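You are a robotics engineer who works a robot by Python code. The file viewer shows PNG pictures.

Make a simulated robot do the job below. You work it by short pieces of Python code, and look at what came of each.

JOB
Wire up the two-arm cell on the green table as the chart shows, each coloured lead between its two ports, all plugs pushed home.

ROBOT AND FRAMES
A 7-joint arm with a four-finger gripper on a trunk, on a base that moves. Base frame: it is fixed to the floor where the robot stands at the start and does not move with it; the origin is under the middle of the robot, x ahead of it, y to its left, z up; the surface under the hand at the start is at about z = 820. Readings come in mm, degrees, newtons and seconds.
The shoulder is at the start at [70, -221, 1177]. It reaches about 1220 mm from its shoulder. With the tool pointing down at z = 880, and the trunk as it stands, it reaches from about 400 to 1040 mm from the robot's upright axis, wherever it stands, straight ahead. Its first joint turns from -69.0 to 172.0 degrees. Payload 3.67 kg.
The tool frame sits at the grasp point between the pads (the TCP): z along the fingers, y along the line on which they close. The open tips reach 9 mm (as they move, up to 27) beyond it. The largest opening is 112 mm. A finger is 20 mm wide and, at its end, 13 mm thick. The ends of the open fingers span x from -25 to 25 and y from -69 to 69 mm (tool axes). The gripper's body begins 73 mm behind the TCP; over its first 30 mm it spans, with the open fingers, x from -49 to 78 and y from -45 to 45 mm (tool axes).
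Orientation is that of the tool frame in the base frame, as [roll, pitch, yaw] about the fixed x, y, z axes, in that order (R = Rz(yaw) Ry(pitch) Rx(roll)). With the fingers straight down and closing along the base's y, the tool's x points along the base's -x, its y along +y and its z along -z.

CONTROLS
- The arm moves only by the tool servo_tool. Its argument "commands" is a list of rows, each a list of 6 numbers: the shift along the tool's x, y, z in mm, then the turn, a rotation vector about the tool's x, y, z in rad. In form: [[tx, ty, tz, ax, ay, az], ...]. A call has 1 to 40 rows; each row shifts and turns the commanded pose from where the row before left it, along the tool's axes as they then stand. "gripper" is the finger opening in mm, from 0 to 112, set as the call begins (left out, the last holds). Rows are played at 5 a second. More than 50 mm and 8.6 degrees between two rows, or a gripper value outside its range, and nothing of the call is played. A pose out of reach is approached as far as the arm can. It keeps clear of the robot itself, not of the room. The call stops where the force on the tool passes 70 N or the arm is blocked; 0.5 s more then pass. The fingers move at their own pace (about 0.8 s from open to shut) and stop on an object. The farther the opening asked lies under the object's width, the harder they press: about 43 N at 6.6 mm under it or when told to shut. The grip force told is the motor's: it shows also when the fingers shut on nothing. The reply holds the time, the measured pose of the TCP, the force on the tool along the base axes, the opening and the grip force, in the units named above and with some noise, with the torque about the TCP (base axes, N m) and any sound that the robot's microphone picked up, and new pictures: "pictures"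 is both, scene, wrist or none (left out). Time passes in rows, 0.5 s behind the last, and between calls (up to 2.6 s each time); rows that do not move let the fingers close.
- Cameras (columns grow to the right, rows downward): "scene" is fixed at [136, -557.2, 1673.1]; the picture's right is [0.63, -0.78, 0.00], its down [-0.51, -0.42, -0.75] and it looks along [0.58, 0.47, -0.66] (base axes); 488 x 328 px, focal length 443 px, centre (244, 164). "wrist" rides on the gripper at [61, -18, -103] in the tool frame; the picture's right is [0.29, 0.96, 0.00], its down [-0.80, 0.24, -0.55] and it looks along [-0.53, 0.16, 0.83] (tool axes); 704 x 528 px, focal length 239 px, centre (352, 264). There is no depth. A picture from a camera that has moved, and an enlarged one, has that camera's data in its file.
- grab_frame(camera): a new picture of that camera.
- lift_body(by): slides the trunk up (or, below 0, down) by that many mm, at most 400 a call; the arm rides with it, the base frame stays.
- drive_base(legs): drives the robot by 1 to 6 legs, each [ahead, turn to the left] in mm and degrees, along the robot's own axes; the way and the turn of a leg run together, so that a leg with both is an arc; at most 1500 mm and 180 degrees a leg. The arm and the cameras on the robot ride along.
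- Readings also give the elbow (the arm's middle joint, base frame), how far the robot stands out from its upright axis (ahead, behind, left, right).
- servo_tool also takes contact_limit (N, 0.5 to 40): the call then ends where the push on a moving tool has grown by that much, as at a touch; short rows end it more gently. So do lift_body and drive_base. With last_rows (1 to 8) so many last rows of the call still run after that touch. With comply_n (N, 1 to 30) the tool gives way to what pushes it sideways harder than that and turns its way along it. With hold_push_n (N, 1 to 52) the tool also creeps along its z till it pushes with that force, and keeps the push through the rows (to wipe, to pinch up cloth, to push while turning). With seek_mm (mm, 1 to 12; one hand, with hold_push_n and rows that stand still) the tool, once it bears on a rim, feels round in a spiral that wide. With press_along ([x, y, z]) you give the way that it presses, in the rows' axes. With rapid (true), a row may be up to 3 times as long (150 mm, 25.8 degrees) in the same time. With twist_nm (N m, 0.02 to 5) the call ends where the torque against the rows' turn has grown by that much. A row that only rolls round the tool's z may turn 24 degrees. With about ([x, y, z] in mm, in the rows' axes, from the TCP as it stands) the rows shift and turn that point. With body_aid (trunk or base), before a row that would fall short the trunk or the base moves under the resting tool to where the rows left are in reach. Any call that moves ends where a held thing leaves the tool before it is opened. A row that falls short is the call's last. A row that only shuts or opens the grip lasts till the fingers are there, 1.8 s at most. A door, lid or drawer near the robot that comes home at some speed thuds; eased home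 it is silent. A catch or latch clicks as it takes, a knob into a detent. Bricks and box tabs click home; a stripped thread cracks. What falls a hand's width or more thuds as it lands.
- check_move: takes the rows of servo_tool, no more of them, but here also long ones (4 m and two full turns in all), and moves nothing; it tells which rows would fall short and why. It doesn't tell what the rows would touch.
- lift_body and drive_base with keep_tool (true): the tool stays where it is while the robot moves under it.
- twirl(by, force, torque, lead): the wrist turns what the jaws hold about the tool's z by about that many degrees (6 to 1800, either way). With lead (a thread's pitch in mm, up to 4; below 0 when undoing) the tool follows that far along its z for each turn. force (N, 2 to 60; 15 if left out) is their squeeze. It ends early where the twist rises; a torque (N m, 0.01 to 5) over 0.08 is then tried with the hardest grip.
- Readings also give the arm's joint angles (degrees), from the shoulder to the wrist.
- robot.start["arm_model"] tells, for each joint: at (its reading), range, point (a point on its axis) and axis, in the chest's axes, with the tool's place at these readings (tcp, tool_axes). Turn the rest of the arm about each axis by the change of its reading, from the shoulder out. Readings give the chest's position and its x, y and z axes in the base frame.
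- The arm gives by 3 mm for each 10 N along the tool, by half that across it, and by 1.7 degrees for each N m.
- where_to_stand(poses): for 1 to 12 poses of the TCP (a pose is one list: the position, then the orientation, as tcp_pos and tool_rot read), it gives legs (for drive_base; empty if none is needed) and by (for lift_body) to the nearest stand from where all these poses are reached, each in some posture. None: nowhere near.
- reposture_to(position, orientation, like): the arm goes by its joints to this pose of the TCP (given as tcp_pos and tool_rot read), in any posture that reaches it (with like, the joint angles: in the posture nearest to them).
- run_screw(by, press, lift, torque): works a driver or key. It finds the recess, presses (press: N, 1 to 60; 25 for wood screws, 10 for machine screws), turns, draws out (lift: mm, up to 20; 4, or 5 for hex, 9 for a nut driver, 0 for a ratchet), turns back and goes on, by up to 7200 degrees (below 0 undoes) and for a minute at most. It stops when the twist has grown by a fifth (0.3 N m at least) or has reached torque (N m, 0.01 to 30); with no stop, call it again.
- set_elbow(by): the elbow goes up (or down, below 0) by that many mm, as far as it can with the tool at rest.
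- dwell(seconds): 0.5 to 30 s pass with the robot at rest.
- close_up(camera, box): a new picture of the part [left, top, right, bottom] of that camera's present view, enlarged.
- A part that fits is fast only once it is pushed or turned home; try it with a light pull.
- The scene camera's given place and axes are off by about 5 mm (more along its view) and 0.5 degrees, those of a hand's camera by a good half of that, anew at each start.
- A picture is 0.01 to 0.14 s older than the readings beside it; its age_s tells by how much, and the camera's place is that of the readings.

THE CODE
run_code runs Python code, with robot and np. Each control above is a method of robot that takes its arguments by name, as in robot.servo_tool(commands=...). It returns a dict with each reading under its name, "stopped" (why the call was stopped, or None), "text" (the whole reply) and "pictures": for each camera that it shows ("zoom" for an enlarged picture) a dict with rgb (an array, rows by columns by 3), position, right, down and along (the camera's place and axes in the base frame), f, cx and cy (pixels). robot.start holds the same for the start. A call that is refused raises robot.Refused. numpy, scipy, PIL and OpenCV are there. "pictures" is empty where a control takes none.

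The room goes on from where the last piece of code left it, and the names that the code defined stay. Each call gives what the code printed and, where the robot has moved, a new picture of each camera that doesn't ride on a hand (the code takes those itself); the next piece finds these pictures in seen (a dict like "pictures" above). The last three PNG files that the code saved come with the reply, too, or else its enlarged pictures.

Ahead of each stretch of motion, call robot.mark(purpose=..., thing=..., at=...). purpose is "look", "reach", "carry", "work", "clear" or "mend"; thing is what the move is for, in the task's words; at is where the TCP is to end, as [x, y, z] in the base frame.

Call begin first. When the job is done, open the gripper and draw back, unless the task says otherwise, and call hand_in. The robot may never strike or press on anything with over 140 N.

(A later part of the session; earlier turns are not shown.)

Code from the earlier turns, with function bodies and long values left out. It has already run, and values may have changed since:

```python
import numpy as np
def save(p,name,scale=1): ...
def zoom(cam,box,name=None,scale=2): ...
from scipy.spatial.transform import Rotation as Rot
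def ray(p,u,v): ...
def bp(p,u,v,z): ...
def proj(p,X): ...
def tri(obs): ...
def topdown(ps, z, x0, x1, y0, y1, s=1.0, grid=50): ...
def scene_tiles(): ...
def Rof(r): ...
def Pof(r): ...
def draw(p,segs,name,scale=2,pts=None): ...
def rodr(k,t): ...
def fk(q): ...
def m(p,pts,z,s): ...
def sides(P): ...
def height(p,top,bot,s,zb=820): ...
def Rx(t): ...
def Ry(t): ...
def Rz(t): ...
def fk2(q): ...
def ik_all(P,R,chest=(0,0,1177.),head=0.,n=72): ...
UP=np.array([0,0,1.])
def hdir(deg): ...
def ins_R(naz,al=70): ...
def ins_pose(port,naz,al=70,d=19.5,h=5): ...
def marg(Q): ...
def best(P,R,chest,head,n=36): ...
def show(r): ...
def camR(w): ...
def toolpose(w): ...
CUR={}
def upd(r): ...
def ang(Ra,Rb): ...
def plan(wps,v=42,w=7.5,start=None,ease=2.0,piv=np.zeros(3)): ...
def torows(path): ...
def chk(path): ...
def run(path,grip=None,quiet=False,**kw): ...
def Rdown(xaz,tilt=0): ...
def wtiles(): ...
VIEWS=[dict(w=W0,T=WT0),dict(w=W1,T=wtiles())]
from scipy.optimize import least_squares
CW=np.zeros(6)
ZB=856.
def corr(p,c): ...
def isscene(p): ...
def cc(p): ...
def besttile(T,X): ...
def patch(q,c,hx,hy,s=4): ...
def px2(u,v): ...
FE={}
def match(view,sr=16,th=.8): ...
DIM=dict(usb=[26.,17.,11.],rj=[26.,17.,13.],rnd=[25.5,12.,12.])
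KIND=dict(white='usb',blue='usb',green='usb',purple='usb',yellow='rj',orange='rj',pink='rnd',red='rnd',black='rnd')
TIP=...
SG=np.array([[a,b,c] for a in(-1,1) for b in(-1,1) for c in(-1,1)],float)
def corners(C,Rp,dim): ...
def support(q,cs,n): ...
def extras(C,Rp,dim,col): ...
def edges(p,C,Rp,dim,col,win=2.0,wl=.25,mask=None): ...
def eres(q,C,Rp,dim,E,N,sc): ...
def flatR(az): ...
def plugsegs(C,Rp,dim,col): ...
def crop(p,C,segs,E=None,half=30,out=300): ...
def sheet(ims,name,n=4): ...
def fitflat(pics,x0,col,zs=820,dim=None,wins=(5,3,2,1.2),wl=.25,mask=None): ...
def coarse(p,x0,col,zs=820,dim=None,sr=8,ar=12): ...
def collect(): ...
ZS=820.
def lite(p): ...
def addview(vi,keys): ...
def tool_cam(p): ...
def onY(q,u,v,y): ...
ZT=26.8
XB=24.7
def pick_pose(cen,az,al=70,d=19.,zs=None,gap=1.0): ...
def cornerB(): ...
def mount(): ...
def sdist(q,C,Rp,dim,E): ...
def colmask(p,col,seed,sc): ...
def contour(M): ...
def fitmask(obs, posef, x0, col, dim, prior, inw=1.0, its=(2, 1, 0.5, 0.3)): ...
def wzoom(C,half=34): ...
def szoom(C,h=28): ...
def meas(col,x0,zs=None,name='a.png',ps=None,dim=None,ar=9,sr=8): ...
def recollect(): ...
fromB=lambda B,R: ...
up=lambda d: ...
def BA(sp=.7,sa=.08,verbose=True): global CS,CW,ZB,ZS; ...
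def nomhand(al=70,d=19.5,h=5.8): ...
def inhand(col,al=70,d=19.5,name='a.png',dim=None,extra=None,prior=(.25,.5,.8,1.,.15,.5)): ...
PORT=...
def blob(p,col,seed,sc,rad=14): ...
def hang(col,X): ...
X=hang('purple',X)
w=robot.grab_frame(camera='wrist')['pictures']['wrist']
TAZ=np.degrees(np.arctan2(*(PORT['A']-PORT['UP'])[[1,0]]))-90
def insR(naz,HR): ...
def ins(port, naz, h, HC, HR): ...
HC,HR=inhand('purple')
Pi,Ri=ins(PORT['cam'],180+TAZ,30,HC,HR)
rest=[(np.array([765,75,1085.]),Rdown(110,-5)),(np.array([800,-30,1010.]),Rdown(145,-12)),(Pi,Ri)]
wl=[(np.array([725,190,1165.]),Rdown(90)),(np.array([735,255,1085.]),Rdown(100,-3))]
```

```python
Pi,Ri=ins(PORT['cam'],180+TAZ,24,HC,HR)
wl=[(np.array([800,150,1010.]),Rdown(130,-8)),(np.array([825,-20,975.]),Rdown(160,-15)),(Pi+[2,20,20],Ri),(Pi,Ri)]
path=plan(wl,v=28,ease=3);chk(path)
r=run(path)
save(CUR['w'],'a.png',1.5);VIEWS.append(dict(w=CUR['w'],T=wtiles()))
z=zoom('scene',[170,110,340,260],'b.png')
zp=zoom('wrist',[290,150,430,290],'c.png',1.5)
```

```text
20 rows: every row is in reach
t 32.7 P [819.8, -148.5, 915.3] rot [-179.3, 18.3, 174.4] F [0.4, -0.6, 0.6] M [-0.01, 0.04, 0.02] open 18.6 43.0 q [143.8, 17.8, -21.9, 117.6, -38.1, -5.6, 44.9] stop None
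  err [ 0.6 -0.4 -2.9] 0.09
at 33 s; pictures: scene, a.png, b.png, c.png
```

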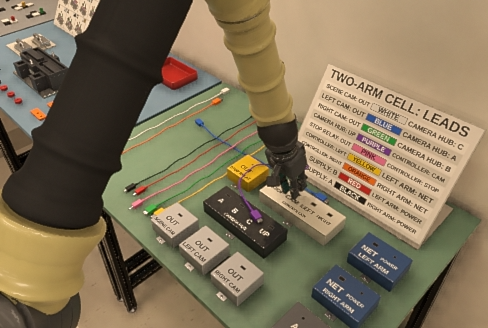

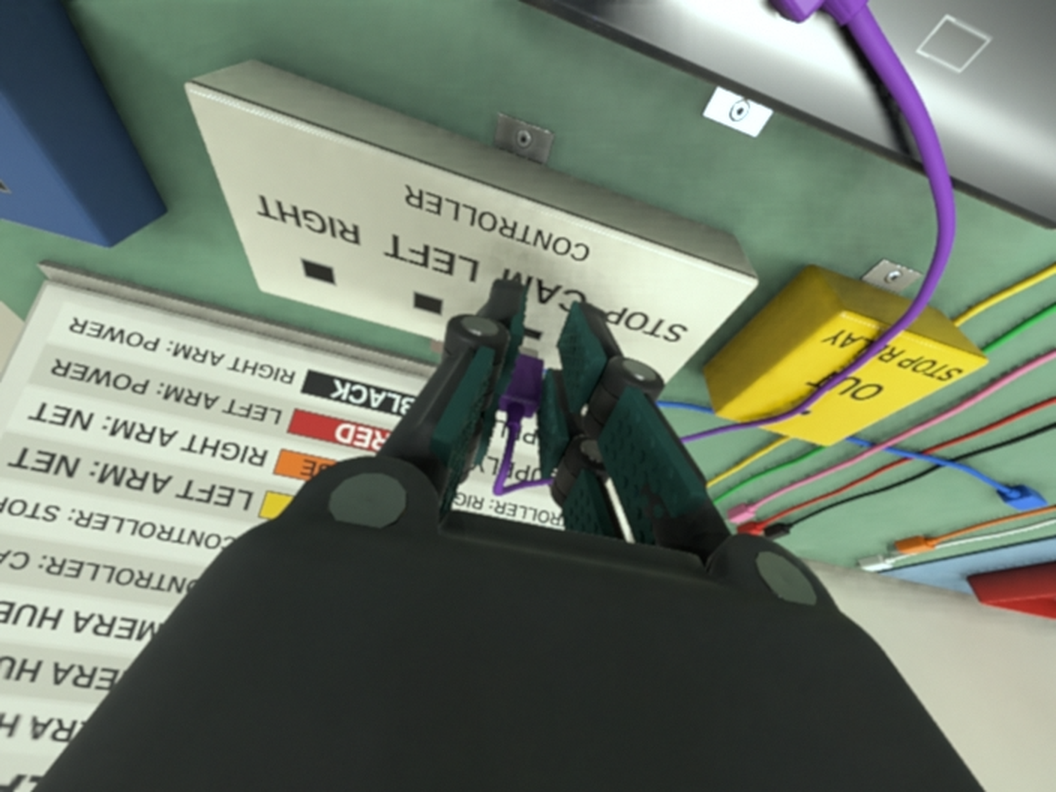

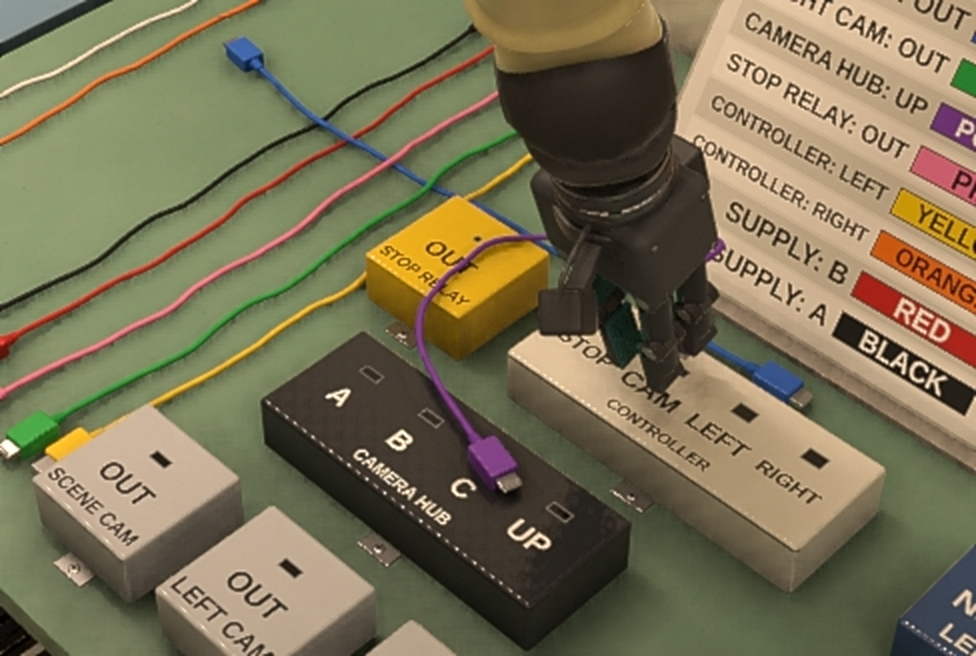

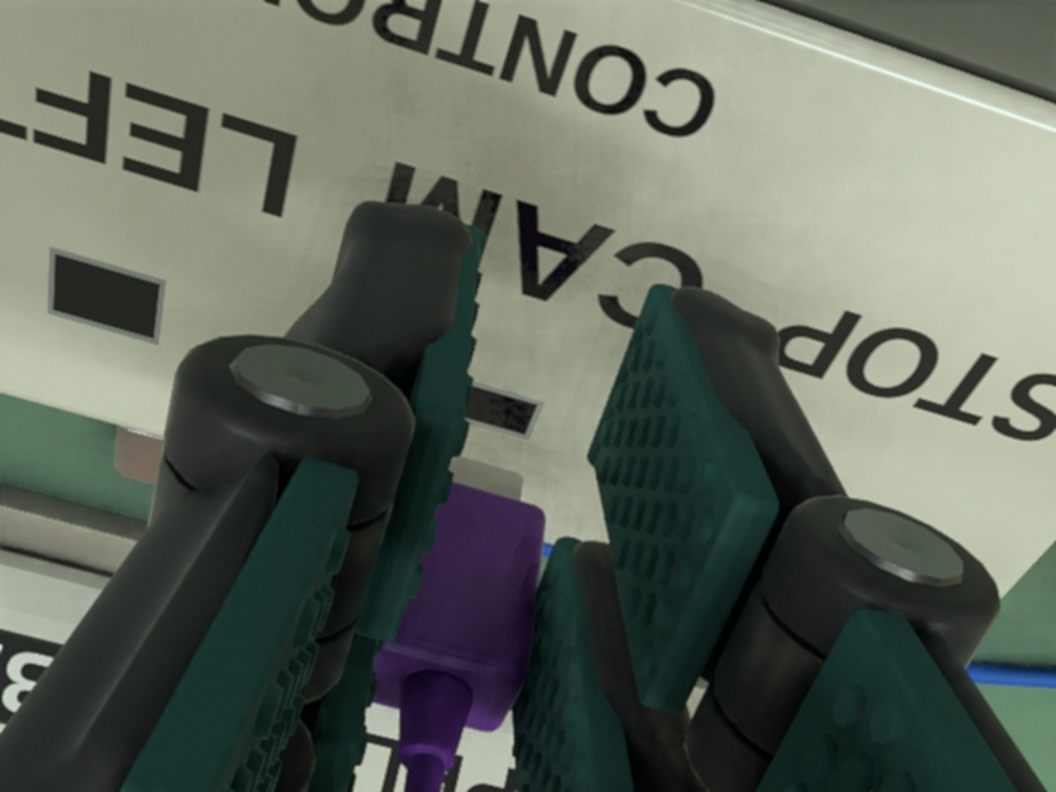

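```python
def locate(view=None,sr=5,th=.85,verbose=True):
    view=view or dict(w=CUR['w'],T=wtiles());o=match(view,sr,th)
    w=lite(view['w']);P0=cc(w)['position']
    o={k:a for k,a in o.items() if np.linalg.norm(FE[k]['X']-P0)<330}
    def f(d):
        q=corr(w,CW+d);r=[]
        for k,(p,uv,s,_) in o.items():
            q['f'],q['cx'],q['cy']=p['f'],p['cx'],p['cy'];X=FE[k]['X'];r.append((proj(q,X)-uv)/q['f']*((X-q['position'])@q['along'])/.15)
        r=np.concatenate(r) if r else np.zeros(0)
        return np.r_[np.sign(r)*np.sqrt(2*np.log1p(r*r/2)),d/[1.2,1.2,1.2,.12,.12,.12]]
    s=least_squares(f,np.zeros(6));d=s.x
    q1=corr(w,CW+d);q0=corr(w,CW);Rd=camR(q1)@camR(q0).T;P,R=toolpose(w)
    P1=q1['position']+Rd@(P-q0['position']);R1=Rd@R
    if verbose: print('locate',list(o),'shift',(P1-P).round(2).tolist(),'rot',d[3:].round(2).tolist(),'med',round(np.median(np.abs(s.fun[:-6]))*.15,2) if o else None)
    return P1,R1
def tiperr(port,col,HC,HR,P,R):
    C=P+R@HC;Rp=R@HR;tip=C+Rp[:,0]*(13.2+TIP[col][0]);e=Rz(np.radians(TAZ)).T@(tip-port)
    print('tip-port (table axes)',e.round(2).tolist(),'axis lean',np.degrees(Rz(np.radians(TAZ)).T@Rp[:,0])[:2].round(1).tolist(),'n az',round(np.degrees(np.arctan2(Rp[1,2],Rp[0,2]))-TAZ,1));return tip
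Pl,Rl=locate(VIEWS[-1])
HC,HR=inhand('purple')
tip=tiperr(PORT['cam'],'purple',HC,HR,Pl,Rl)
```

```text
locate ['left', 'right', 't2', 't5', 't21'] shift [-0.87, 0.15, -0.01] rot [0.03, -0.01, 0.05] med 0.03
in hand: along,lat,up,roll,pitch,yaw [-1.59, -1.18, -0.3, 0.15, 1.95, -0.97] res 0.04
tip-port (table axes) [-0.04, -0.25, 11.22] axis lean [0.4, 0.3] n az 179.8
at 33 s; pictures: a.png
```

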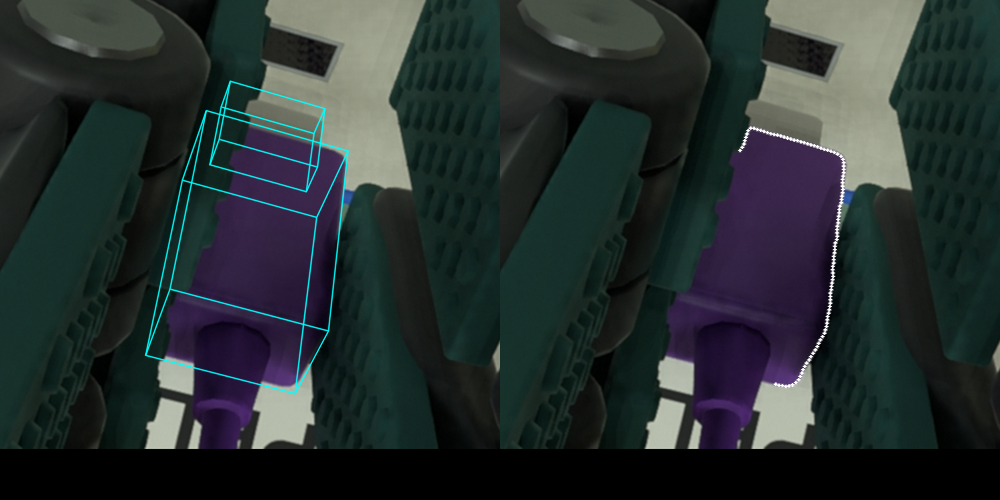

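```python
def wrows(ds,R=None):
    R=CUR['R'] if R is None else R
    return [(R.T@np.array(d,float)).tolist()+[0,0,0] for d in ds]
robot.mark(purpose='work',thing='purple plug into CONTROLLER: CAM',at=(CUR['P']-21*UP).round().tolist())
r=robot.servo_tool(commands=wrows([[0,.08,-3]]*3+[[0,0,-1.5]]*11),contact_limit=10);upd(r);print(r['text'])
Pl,Rl=locate();HC,HR=inhand('purple');tip=tiperr(PORT['cam'],'purple',HC,HR,Pl,Rl)
zp=zoom('wrist',[290,150,430,290],'c.png',1.5)
```

```text
clock: 35.9
tcp_pos: [819.7, -146.7, 897.1]
tool_rot: [-179.6, 18.6, 174.1]
force: [0.5, -2.5, -0.5]
moment: [-0.14, -0.06, -0.09]
opening: 18.6
gripper_force: 42.9
joint angles: [141.5, 17.0, -22.3, 117.6, -37.3, -2.9, 45.3]
elbow: [542.8, -136.6, 1544.5]
joints allow a turn about the tool's z of: [240.0, -250.0]
trunk travel left (down, up): [-627.0, 213.0]
robot x, y, heading: [-2.2, -1.0, 29.9]
stands out: [676.0, 280.0, 300.0, 571.0]
chest position: [0.7, 0.1, 1177.9]
chest axes: [[0.8675, 0.4974, -0.0003], [-0.4974, 0.8675, 0.0007], [0.0006, -0.0005, 1.0]]
stopped in row 14: the force on the tool changed by as much as was asked; the commanded pose now lies on the row's line, as far along as the tool got
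locate ['left', 'right', 't4', 't5', 't21'] shift [-0.16, 0.44, 0.09] rot [0.02, 0.04, -0.03] med 0.04
in hand: along,lat,up,roll,pitch,yaw [-1.78, -1.13, -0.13, 0.18, 0.94, -0.79] res 0.04
tip-port (table axes) [-0.1, -0.13, -5.73] axis lean [-0.2, 0.4] n az 179.5
at 36 s; pictures: scene, a.png, c.png
```

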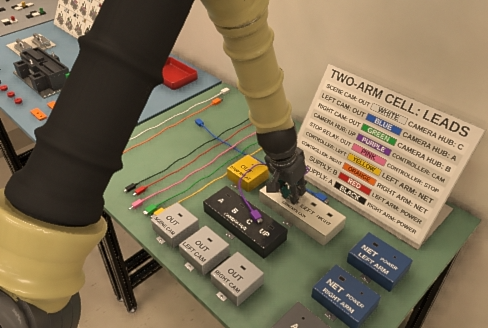

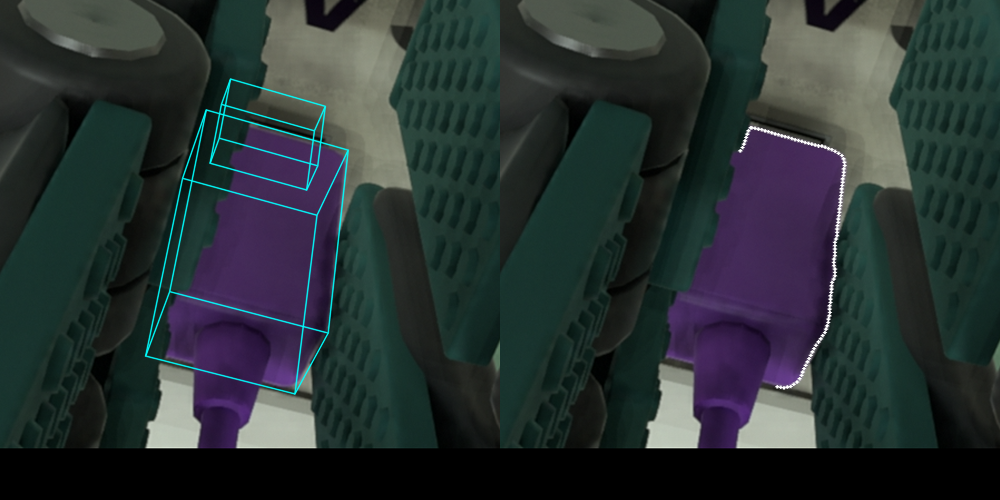

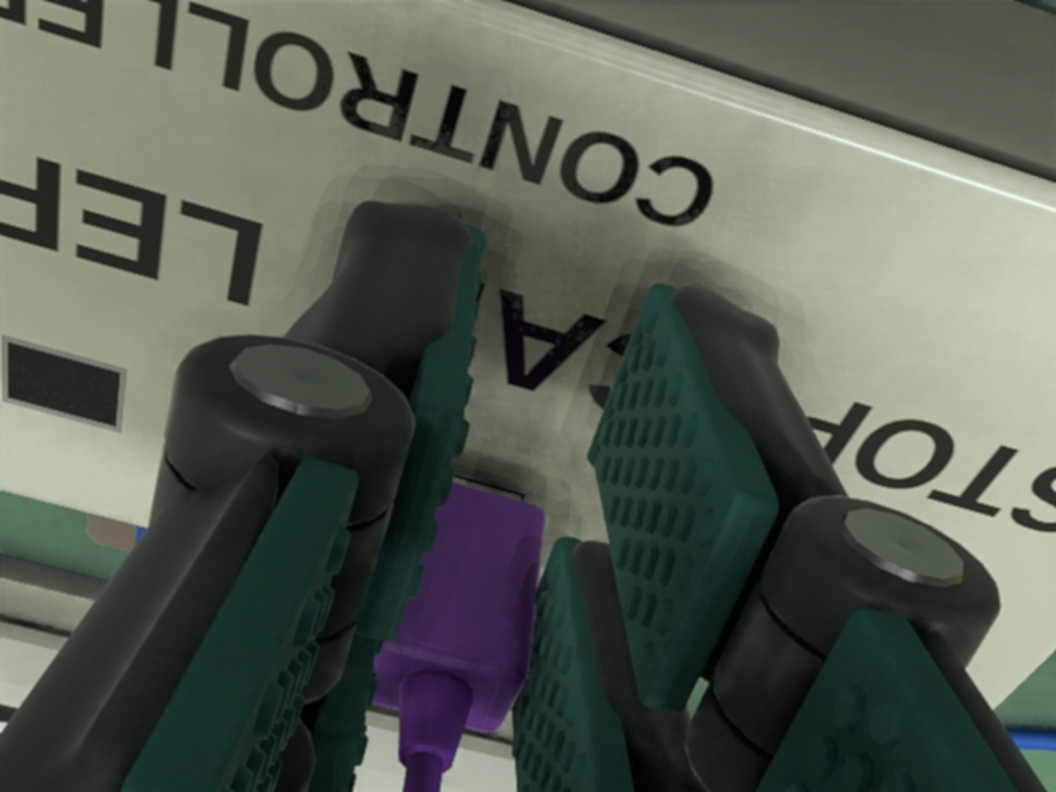

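```python
r=robot.servo_tool(commands=wrows([[0,-.1,-1.5]]*3+[[0,0,-1.]]*10),contact_limit=28);upd(r);print(r['text'])
Pl,Rl=locate();HC,HR=inhand('purple');tip=tiperr(PORT['cam'],'purple',HC,HR,Pl,Rl)
zp=zoom('wrist',[290,150,430,290],'c.png',1.5)
```

```text
clock: 38.7
tcp_pos: [818.9, -146.6, 893.8]
tool_rot: [-179.3, 19.4, 174.3]
force: [1.9, -4.3, 21.1]
moment: [-0.18, -0.37, -0.05]
opening: 18.1
gripper_force: 43.0
joint angles: [140.5, 16.4, -22.6, 117.6, -37.0, -1.4, 45.3]
elbow: [544.4, -126.0, 1543.2]
joints allow a turn about the tool's z of: [320.0, -260.0]
trunk travel left (down, up): [-627.0, 213.0]
robot x, y, heading: [-2.2, -1.0, 29.9]
stands out: [675.0, 280.0, 300.0, 571.0]
chest position: [-1.3, 0.3, 1179.2]
chest axes: [[0.8675, 0.4974, 0.0012], [-0.4974, 0.8675, -0.0004], [-0.0012, -0.0002, 1.0]]
heard: snap
locate ['left', 'right', 't4', 't5'] shift [-0.3, 0.73, 0.34] rot [0.01, 0.03, 0.01] med 0.05
in hand: along,lat,up,roll,pitch,yaw [-1.62, -1.17, -0.22, 0.19, 1.41, -0.81] res 0.04
tip-port (table axes) [0.09, 0.03, -9.93] axis lean [0.9, 0.2] n az 179.7
at 39 s; pictures: scene, a.png, c.png
```

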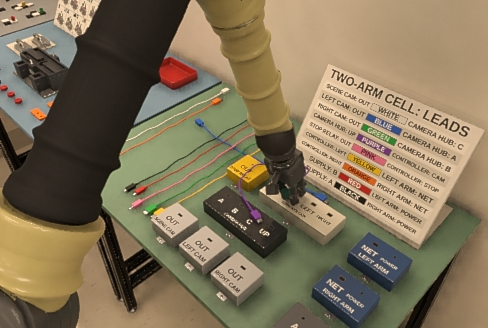

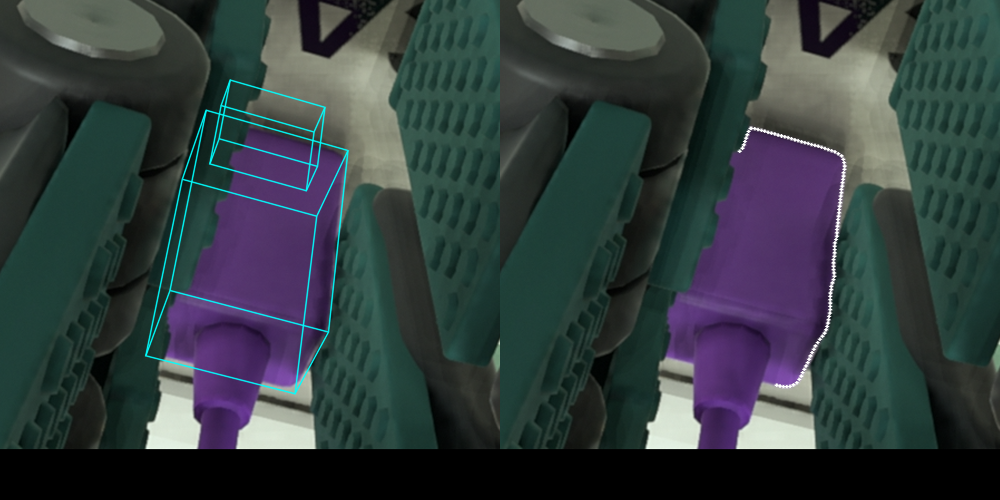

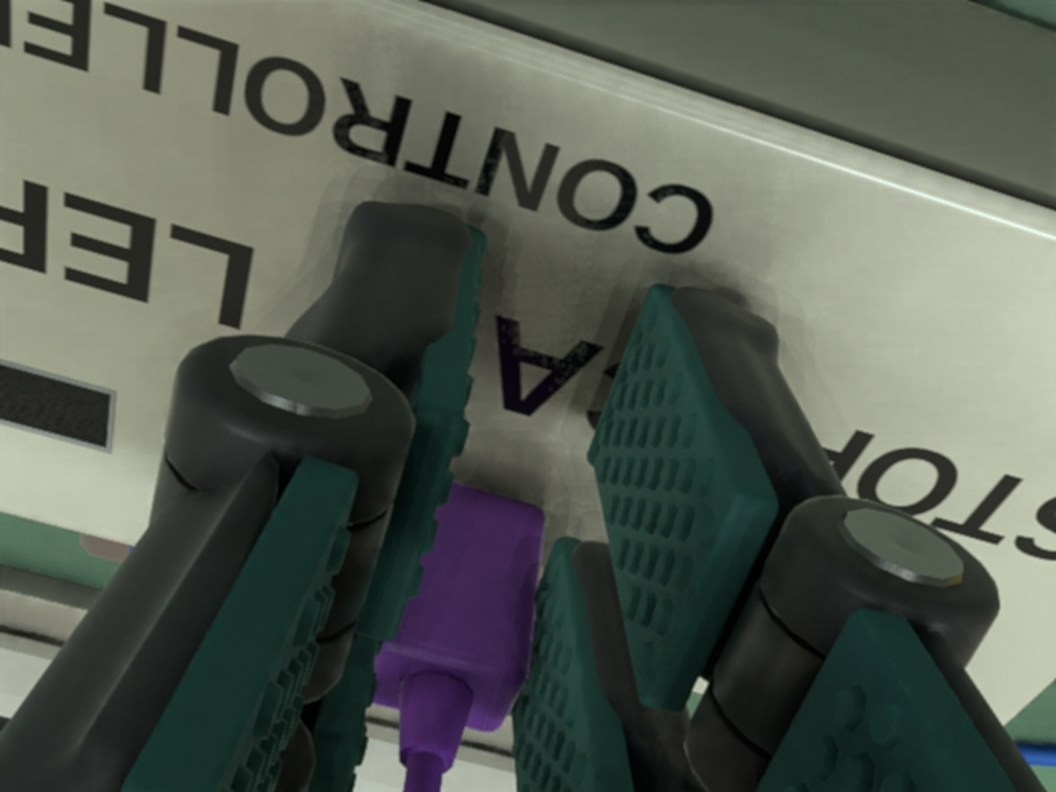

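```python
robot.mark(purpose='work',thing='purple plug, light pull',at=CUR['P'].round().tolist())
r=robot.servo_tool(commands=wrows([[0,0,4],[0,0,4],[0,0,2.5],[0,0,0],[0,0,0]]));upd(r);print(r['text'])
Pl,Rl=locate();HC,HR=inhand('purple',name=None);tip=tiperr(PORT['cam'],'purple',HC,HR,Pl,Rl)
```

```text
clock: 39.8
tcp_pos: [818.5, -146.8, 893.6]
tool_rot: [-179.4, 18.4, 174.4]
force: [1.0, -1.7, -0.2]
mean force: [1.21, -1.6, -1.08]
moment: [-0.14, -0.04, -0.04]
opening: 18.1
gripper_force: 43.1
joint angles: [141.1, 17.2, -22.1, 117.4, -37.2, -3.1, 44.8]
elbow: [545.3, -136.6, 1540.4]
joints allow a turn about the tool's z of: [240.0, -250.0]
trunk travel left (down, up): [-627.0, 213.0]
robot x, y, heading: [-2.2, -1.0, 29.9]
stands out: [676.0, 280.0, 300.0, 571.0]
chest position: [1.1, -0.9, 1178.7]
chest axes: [[0.8675, 0.4974, -0.0003], [-0.4974, 0.8675, 0.0006], [0.0006, -0.0004, 1.0]]
locate ['left', 'right', 't4', 't5'] shift [-1.41, -0.54, 1.07] rot [0.03, -0.02, -0.01] med 0.06
in hand: along,lat,up,roll,pitch,yaw [-1.67, -1.17, -0.15, -0.02, 1.7, -0.87] res 0.04
tip-port (table axes) [0.11, 0.03, -9.85] axis lean [0.2, 0.3] n az 180.0
at 40 s; pictures: scene, 355_zoom.png, 356_zoom.png, 357_zoom.png
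```

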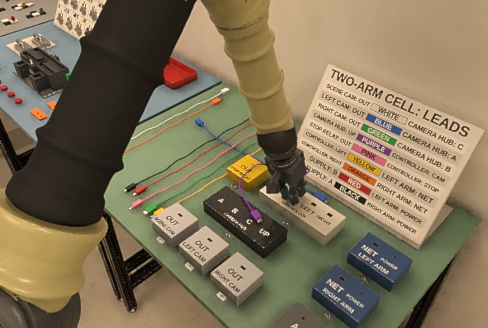

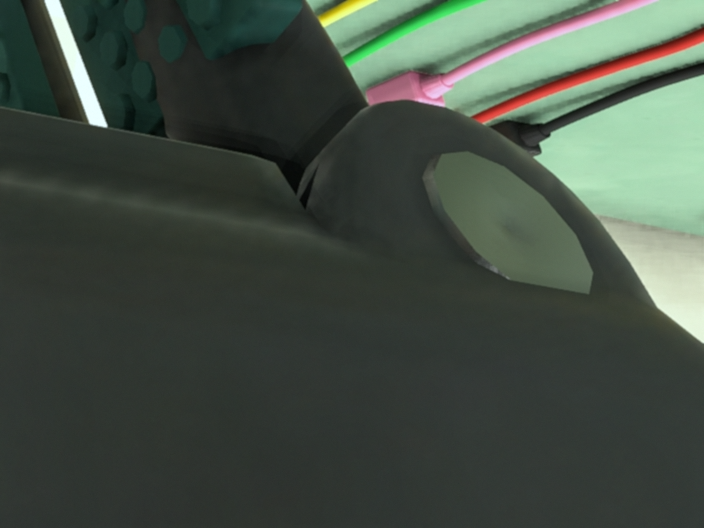

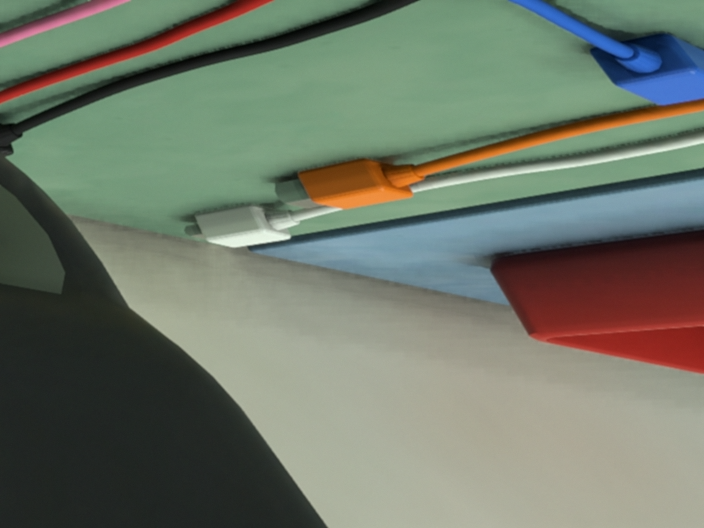

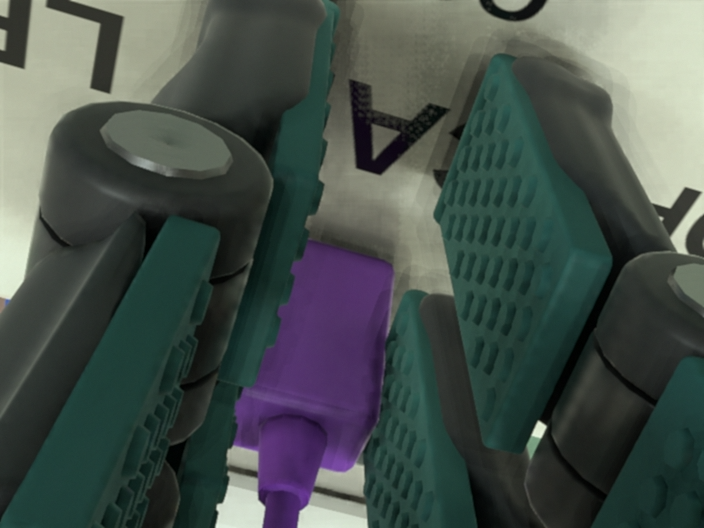

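```python
r=robot.servo_tool(commands=wrows([[0,0,1.4],[0,0,0],[0,0,0]]));upd(r);print(r['mean force'])
Pl,Rl=locate();HC,HR=inhand('purple',name=None);tip=tiperr(PORT['cam'],'purple',HC,HR,Pl,Rl)
xf=meas('purple',(712,-120,-115),zs=ZB,ps=[szoom(np.array([712,-120,865.]))],ar=15)
def tool_rows(ds): return [list(map(float,d))+[0,0,0] for d in ds]
if tip[2]-ZB<-9.4 and r['mean force'][2]<-2.5:
    Pc=CUR['P']-CUR['R'][:,2]*70+[-15,0,20]
    robot.mark(purpose='clear',thing='purple plug in CONTROLLER: CAM',at=Pc.round().tolist())
    rows=wrows([[0,0,-1.5],[0,0,0]])+torows(plan([(CUR['P']-CUR['R'][:,2]*35,CUR['R']),(Pc,CUR['R'])],v=22,ease=2))
    r=robot.servo_tool(commands=rows,gripper=28);upd(r);show(r)
    save(CUR['w'],'b.png',1.5);z=zoom('scene',[190,120,340,250],'c.png')
```

```text
[2.99, -0.46, -3.28]
locate ['left', 'right', 't4', 't5'] shift [-0.54, 1.42, 0.48] rot [0.01, 0.05, -0.01] med 0.05
in hand: along,lat,up,roll,pitch,yaw [-1.62, -1.18, -0.22, 0.1, 1.43, -0.8] res 0.04
tip-port (table axes) [0.08, 0.01, -9.92] axis lean [-0.2, 0.3] n az 179.9
purple [ 713.4 -111.4 -109.7] res 0.32 cornerB rel: d 22.4 lat 142.2 h 17.4
t 42.8 P [782.9, -142.7, 982.4] rot [-179.5, 18.4, 174.5] F [-0.2, 0.9, 0.3] M [-0.02, -0.02, -0.02] open 27.9 0.0 q [153.1, 16.0, -22.8, 123.1, -36.3, -9.7, 42.5] stop None
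at 43 s; pictures: scene, a.png, b.png, c.png
```

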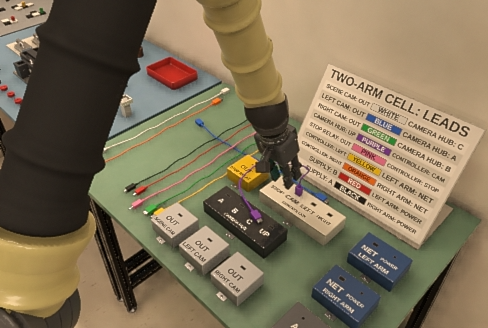

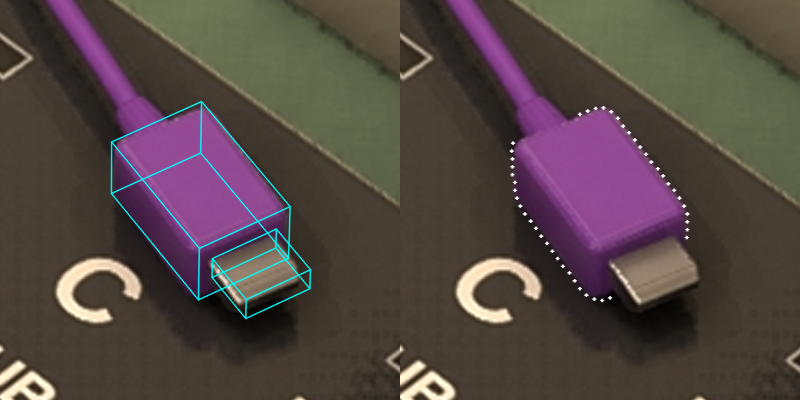

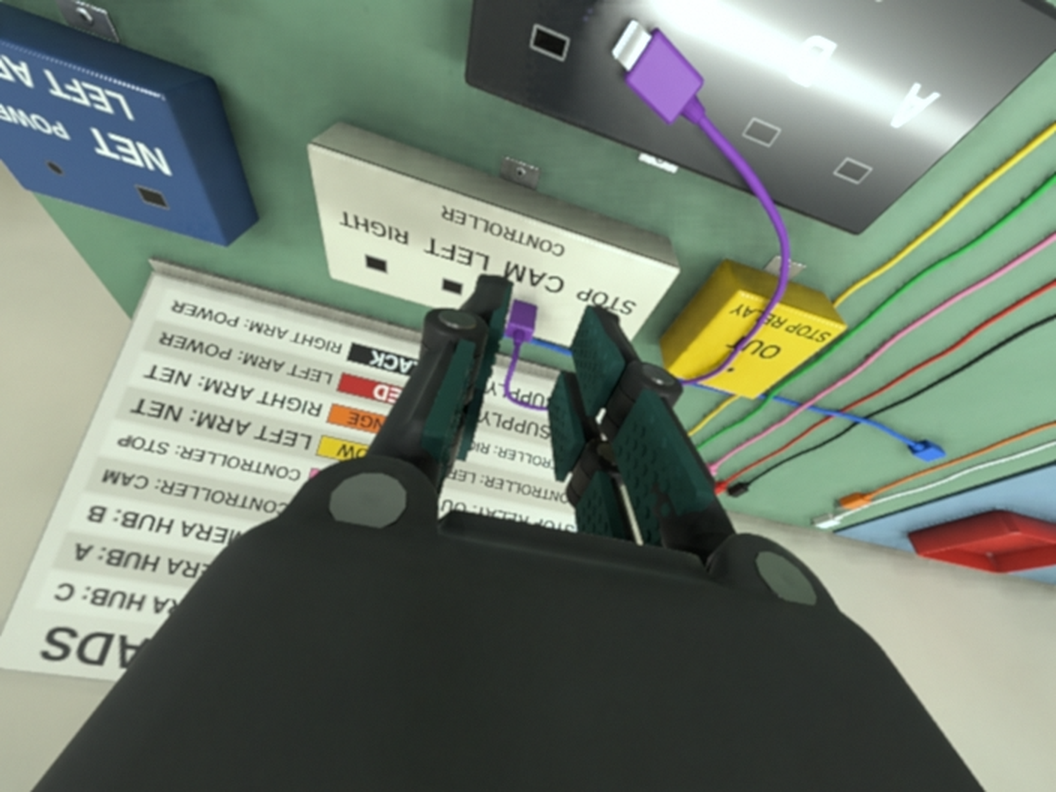

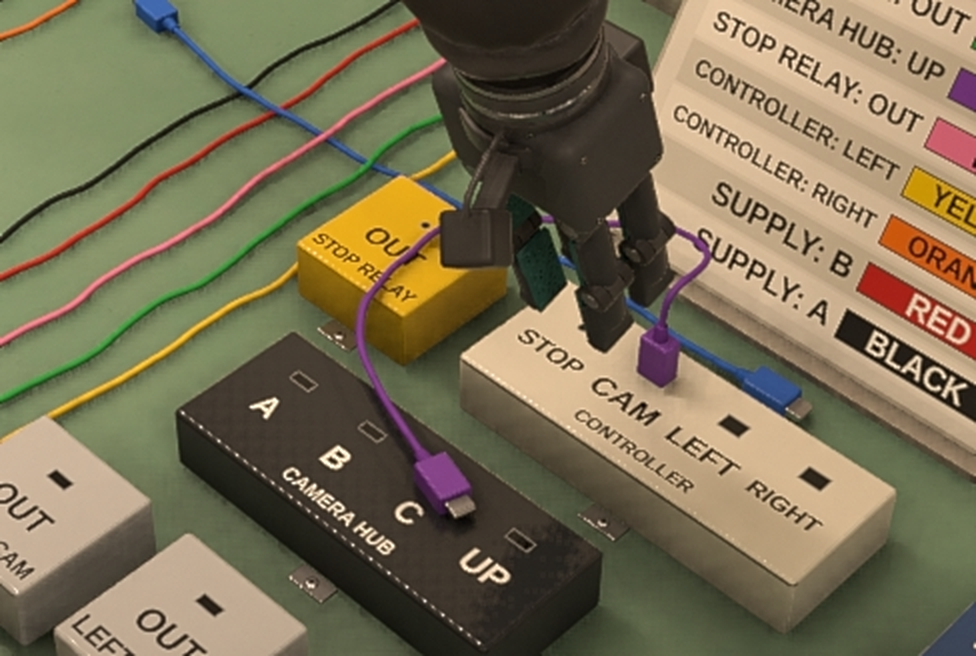

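```python
def eul(x): return Rot.from_euler('xyz',x,degrees=True).as_matrix()
def meas6(col,x0,zs,ps,name='a.png',prior=(.02,.02,.05,.03,.02,.01),shift=None,ar=12,roll0=0,dim=None):
    dim=dim or DIM[KIND[col]]
    if len(x0)==3:
        x1,s=coarse(ps[0],x0,col,zs,dim,ar=ar);x1=np.r_[x1[:2],zs+dim[2]/2,roll0,0,x1[2]]
    else: x1=np.array(x0,float)
    C=x1[:3];obs=[]
    for p in ps:
        q=cc(p)
        if shift is not None and not isscene(p): q['position']=q['position']+shift
        obs.append((q,contour(colmask(p,col,proj(q,C),q['f']/((C-q['position'])@q['along'])))))
    pf=lambda x:(x[:3],eul(x[3:]))
    x,sel,e=fitmask(obs,pf,x1,col,dim,np.array(prior)*3);C,Rp=pf(x)
    ims=[]
    for p,s in zip(ps,sel):
        sh=0 if shift is None or isscene(p) else shift
        ims+=[crop(p,C-sh,plugsegs(C-sh,Rp,dim,col),None,32,330),crop(p,C-sh,[],s[1][::2],32,330)]
    if name: sheet(ims,name,4 if len(ims)>2 else 2)
    print(col,'xyz',x[:3],'roll,pitch(+ = tip down),az',x[3:],'res',round(e,2),'low',round((C+(SG*np.array(dim)/2)@Rp.T)[:,2].min()-zs,1));return x
Pl,Rl=locate();C=np.r_[xf[:2],ZB+6]
x6=meas6('purple',xf,ZB,[wzoom(C),szoom(C,20)],shift=Pl-CUR['P'])
```

```text
locate ['left', 'right', 'lanet', 't4', 't5', 't6', 't21', 't22'] shift [-1.34, 1.26, -0.52] rot [0.06, 0.05, 0.12] med 0.04
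purple xyz [ 712.8 -112.1  865.8] roll,pitch(+ = tip down),az [  -5.4    2.  -112.1] res 0.08 low -0.4
at 43 s; pictures: a.png
```

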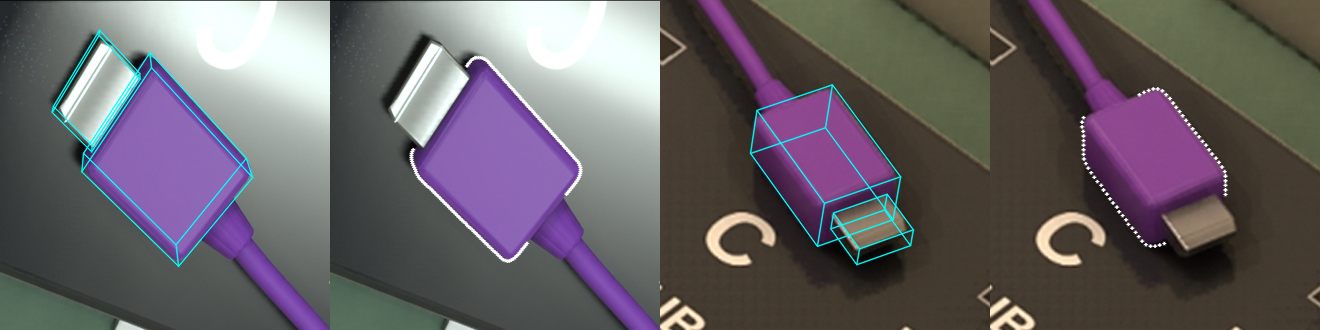

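```python
YC=1.2
def pick_pose(cen,az,al=70,d=19.5,zs=None,gap=1.0):
    zs=ZS if zs is None else zs
    R=Rdown(az,al);a=hdir(az);B=np.array([cen[0],cen[1],zs+gap])+(13.2-d)*a
    return B+XB*R[:,0]-ZT*R[:,2]-YC*R[:,1],R
def cornerB(P=None,R=None):
    P=CUR['P'] if P is None else P;R=CUR['R'] if R is None else R
    return P-XB*R[:,0]+ZT*R[:,2]+YC*R[:,1]
Pp,Rp=pick_pose(x6,x6[5],zs=ZB)
pre=(Pp-10*hdir(x6[5])+24*UP,Rp)
path=plan([(np.array([740,-115,975.]),Rdown(215,25)),(pre[0]-8*hdir(x6[5])+22*UP,Rdown(x6[5]-4,62)),pre],v=30,ease=2.5);chk(path)
robot.mark(purpose='reach',thing='purple lead, second plug',at=Pp.round().tolist())
r=run(path)
save(CUR['w'],'b.png',1.5);z=zoom('scene',[190,120,340,250],'c.png')
Pl,Rl=locate();C=x6[:3]
x6=meas6('purple',x6,ZB,[wzoom(C),szoom(C,20)],shift=Pl-CUR['P'])
```

```text
18 rows: every row is in reach
t 46.8 P [725.8, -81.8, 916.9] rot [178.7, -69.9, -110.9] F [0.1, -0.3, 0.1] M [0.01, 0.05, -0.02] open 27.9 0.1 q [121.5, 12.3, 2.5, 97.7, -47.0, -92.1, -11.8] stop None
  err [-0.1  2.8 -0.8] 0.54
locate ['stop', 'left', 'right', 'lcam', 'rcam', 't2', 't4', 't5', 't15', 't16', 't17', 't18', 't19', 't21'] shift [0.75, 0.79, -0.07] rot [0.1, -0.04, -0.05] med 0.05
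purple xyz [ 713.2 -111.   865.5] roll,pitch(+ = tip down),az [   3.1   -7.5 -111.6] res 0.14 low -1.5
at 47 s; pictures: scene, b.png, c.png, a.png
```

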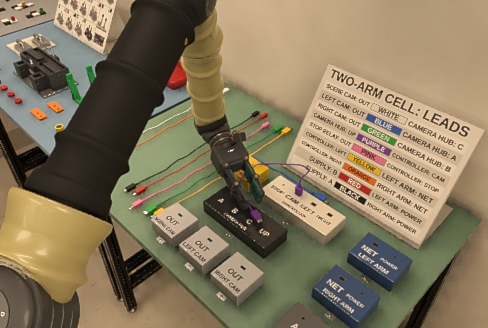

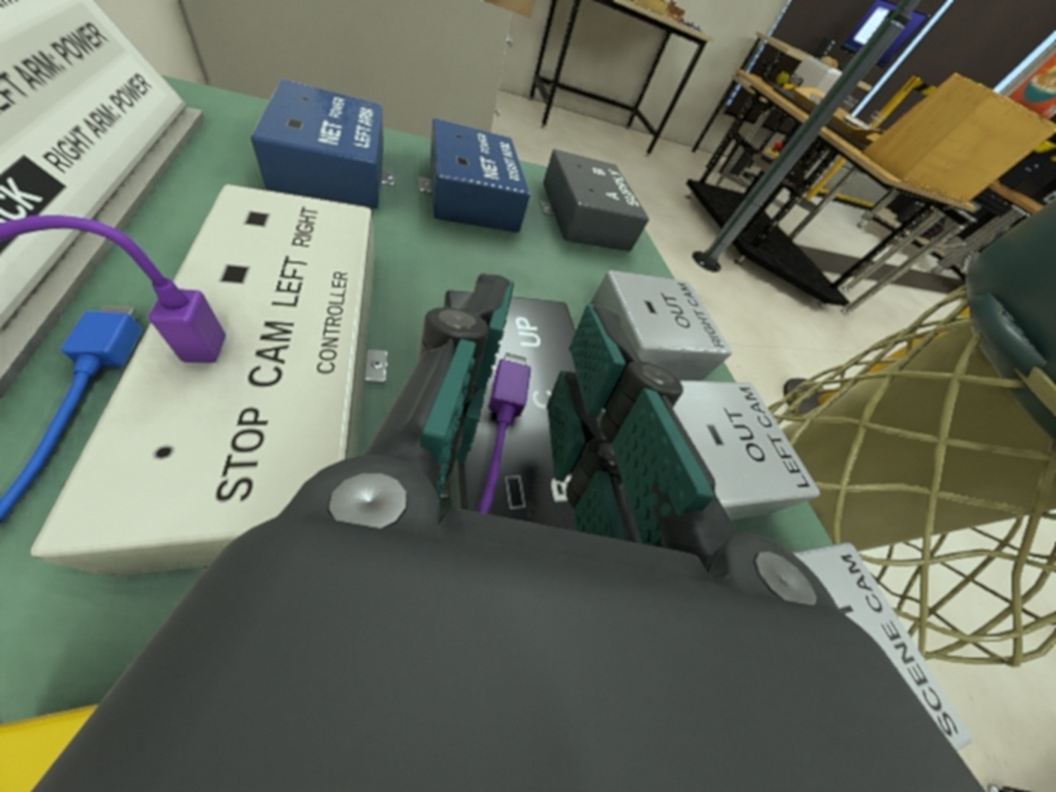

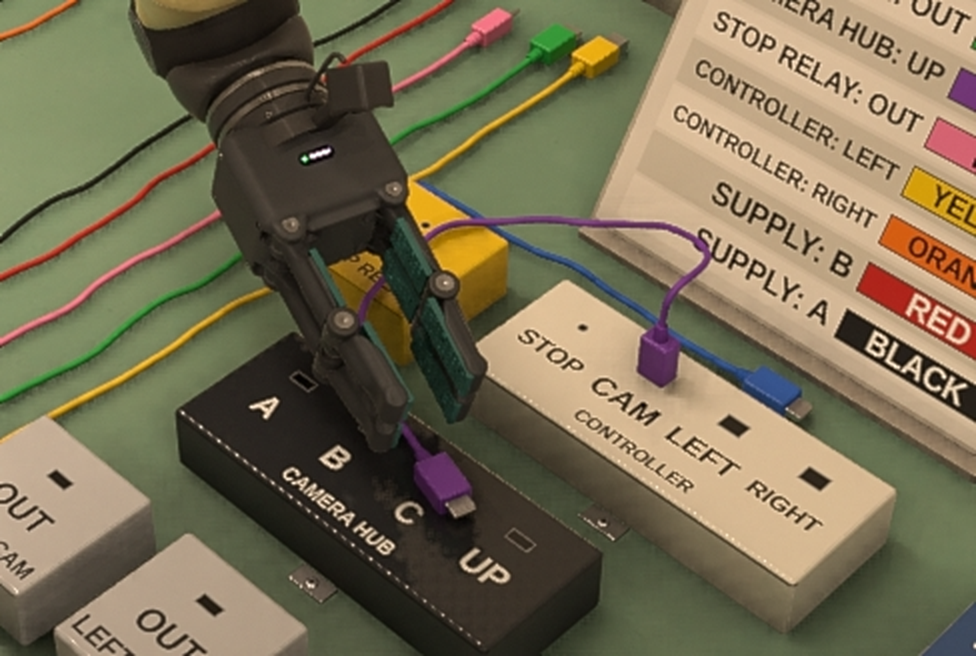

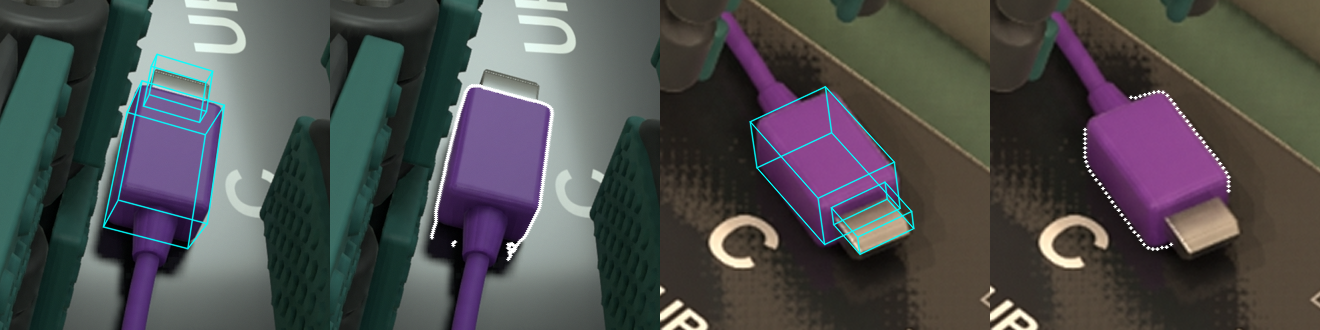

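```python
x6=np.array([712.8,-112.1,865.3,0,0,-112.1])
Pp,Rp=pick_pose(x6,x6[5],zs=ZB,gap=.8)
r=run(plan([(Pp,Rp)],v=5,ease=1,start=(Pl,Rl)),contact_limit=3)
Pl,Rl=locate()
def relB(x6,P,R):
    b=flatR(x6[5]).T@(cornerB(P,R)-x6[:3]);print('corner B: d',round(13.2-b[0],1),'lat',round(b[1],1),'z',round(cornerB(P,R)[2],1));return b
relB(x6,Pl,Rl)
zp=zoom('wrist',[300,175,440,335],'b.png',1.3);save(szoom(x6[:3],24),'c.png',2)
```

```text
t 49.0 P [722.1, -94.8, 892.4] rot [179.9, -70.2, -112.1] F [-0.4, 0.4, 1.4] M [0.0, 0.03, 0.01] open 27.9 0.0 q [119.7, 12.9, 2.0, 98.1, -47.9, -90.3, -10.4] stop stopped in row 7: the force on the tool changed by as much as was asked; the commanded pose now lies on the row's line, as far along as the tool got
  err [-0.5 -0.7  0.2] 0.13
locate ['stop', 'left', 'right', 'lcam', 'rcam', 't2', 't4', 't5', 't13', 't15', 't16', 't18', 't19', 't21'] shift [0.21, 0.83, -0.19] rot [0.01, 0.02, -0.01] med 0.05
corner B: d 19.4 lat -0.4 z 859.7
at 49 s; pictures: scene, b.png, c.png
```

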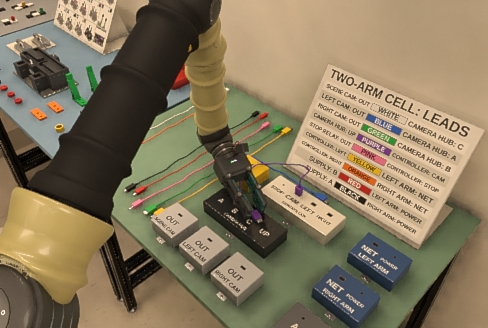

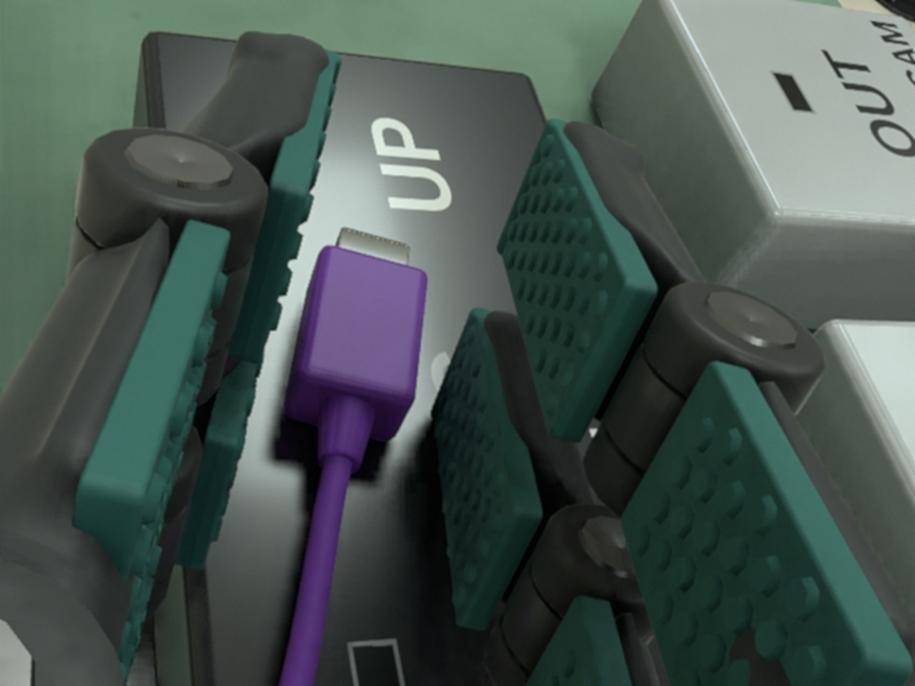

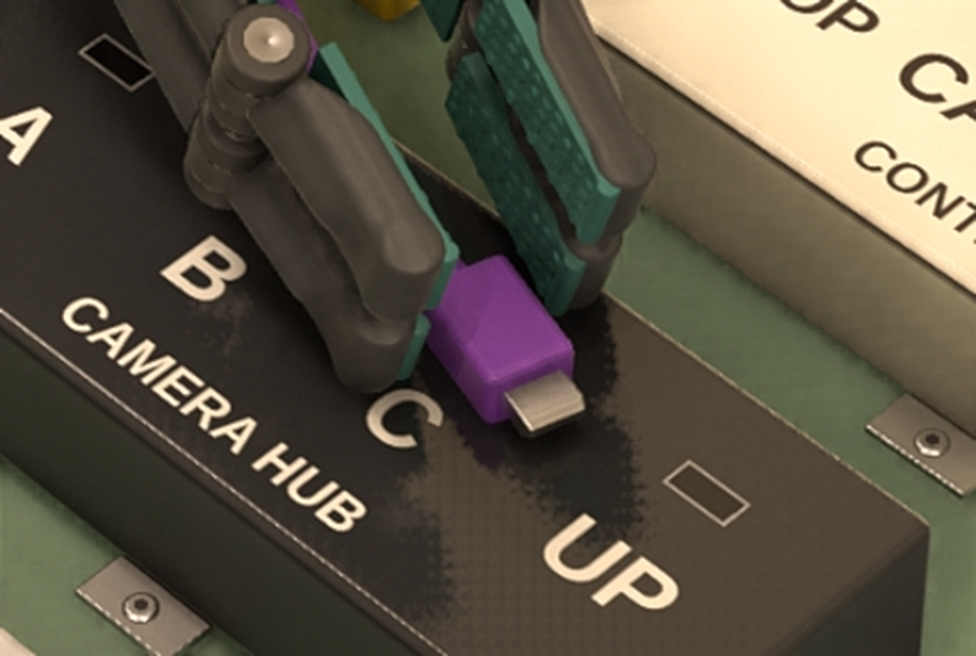

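```python
HC0,HR0=HC.copy(),HR.copy()
def closerows(): return wrows([[0,0,.5],[0,0,0],[0,0,0]])
def carry(wl,pre=None,grip=None,v=34,w=7.5,ease=2.5,piv=np.zeros(3),start=None,check=True):
    path=plan(wl,v=v,w=w,ease=ease,piv=piv,start=start);rows=(pre or [])+torows(path)
    if check:
        k=int(np.ceil((len(path)-1)/39));pp=path[::k]+([path[-1]] if (len(path)-1)%k else [])
        t=robot.check_move(commands=torows(pp))['text']
        if 'every row is in reach' not in t: print(t);raise Exception('reach')
    for i in range(0,len(rows),40):
        r=robot.servo_tool(commands=rows[i:i+40],**({'gripper':grip} if grip is not None and i==0 else {}))
        if r['stopped']: break
    upd(r);show(r);print('  rows',len(rows),'err',CUR['P']-path[-1][0],[l for l in r['text'].split('\n') if 'heard' in l or 'short' in l]);return r
def atC(C,R,HC): return np.array(C,float)-R@HC,R
Pi,Ri=ins(PORT['UP'],180+TAZ,24,HC,HR)
robot.mark(purpose='carry',thing='purple lead, second plug',at=Pi.round().tolist())
r=carry([atC(x6[:3]+[0,-3,28],Rdown(-114,64),HC),atC([712,-145,915],Rdown(-150,20),HC),(Pi,Ri)],pre=closerows(),grip=6,piv=HC,v=20)
save(CUR['w'],'b.png',1.5);z=zoom('scene',[190,120,340,250],'c.png')
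Pl,Rl=locate();HC,HR=inhand('purple');tip=tiperr(PORT['UP'],'purple',HC,HR,Pl,Rl)
```

```text
t 54.3 P [685.5, -160.8, 919.6] rot [-179.3, 19.0, 174.5] F [0.8, -0.1, -0.4] M [0.02, -0.01, -0.02] open 18.2 42.6 q [145.9, 7.1, -28.7, 135.8, -38.8, 10.4, 48.7] stop None
  rows 22 err [-2.4 -3.2  1.7] []
locate ['ranet', 'A', 'B', 'lcam', 't6', 't10', 't11', 't12', 't13', 't20', 't22', 't24'] shift [0.68, 1.09, -0.22] rot [-0.1, 0.04, 0.05] med 0.06
in hand: along,lat,up,roll,pitch,yaw [-0.25, -1.09, -0.03, -0.1, -0.05, -0.18] res 0.06
tip-port (table axes) [-1.84, -2.67, 14.34] axis lean [-0.9, -0.6] n az 180.1
at 54 s; pictures: scene, b.png, c.png, a.png
```

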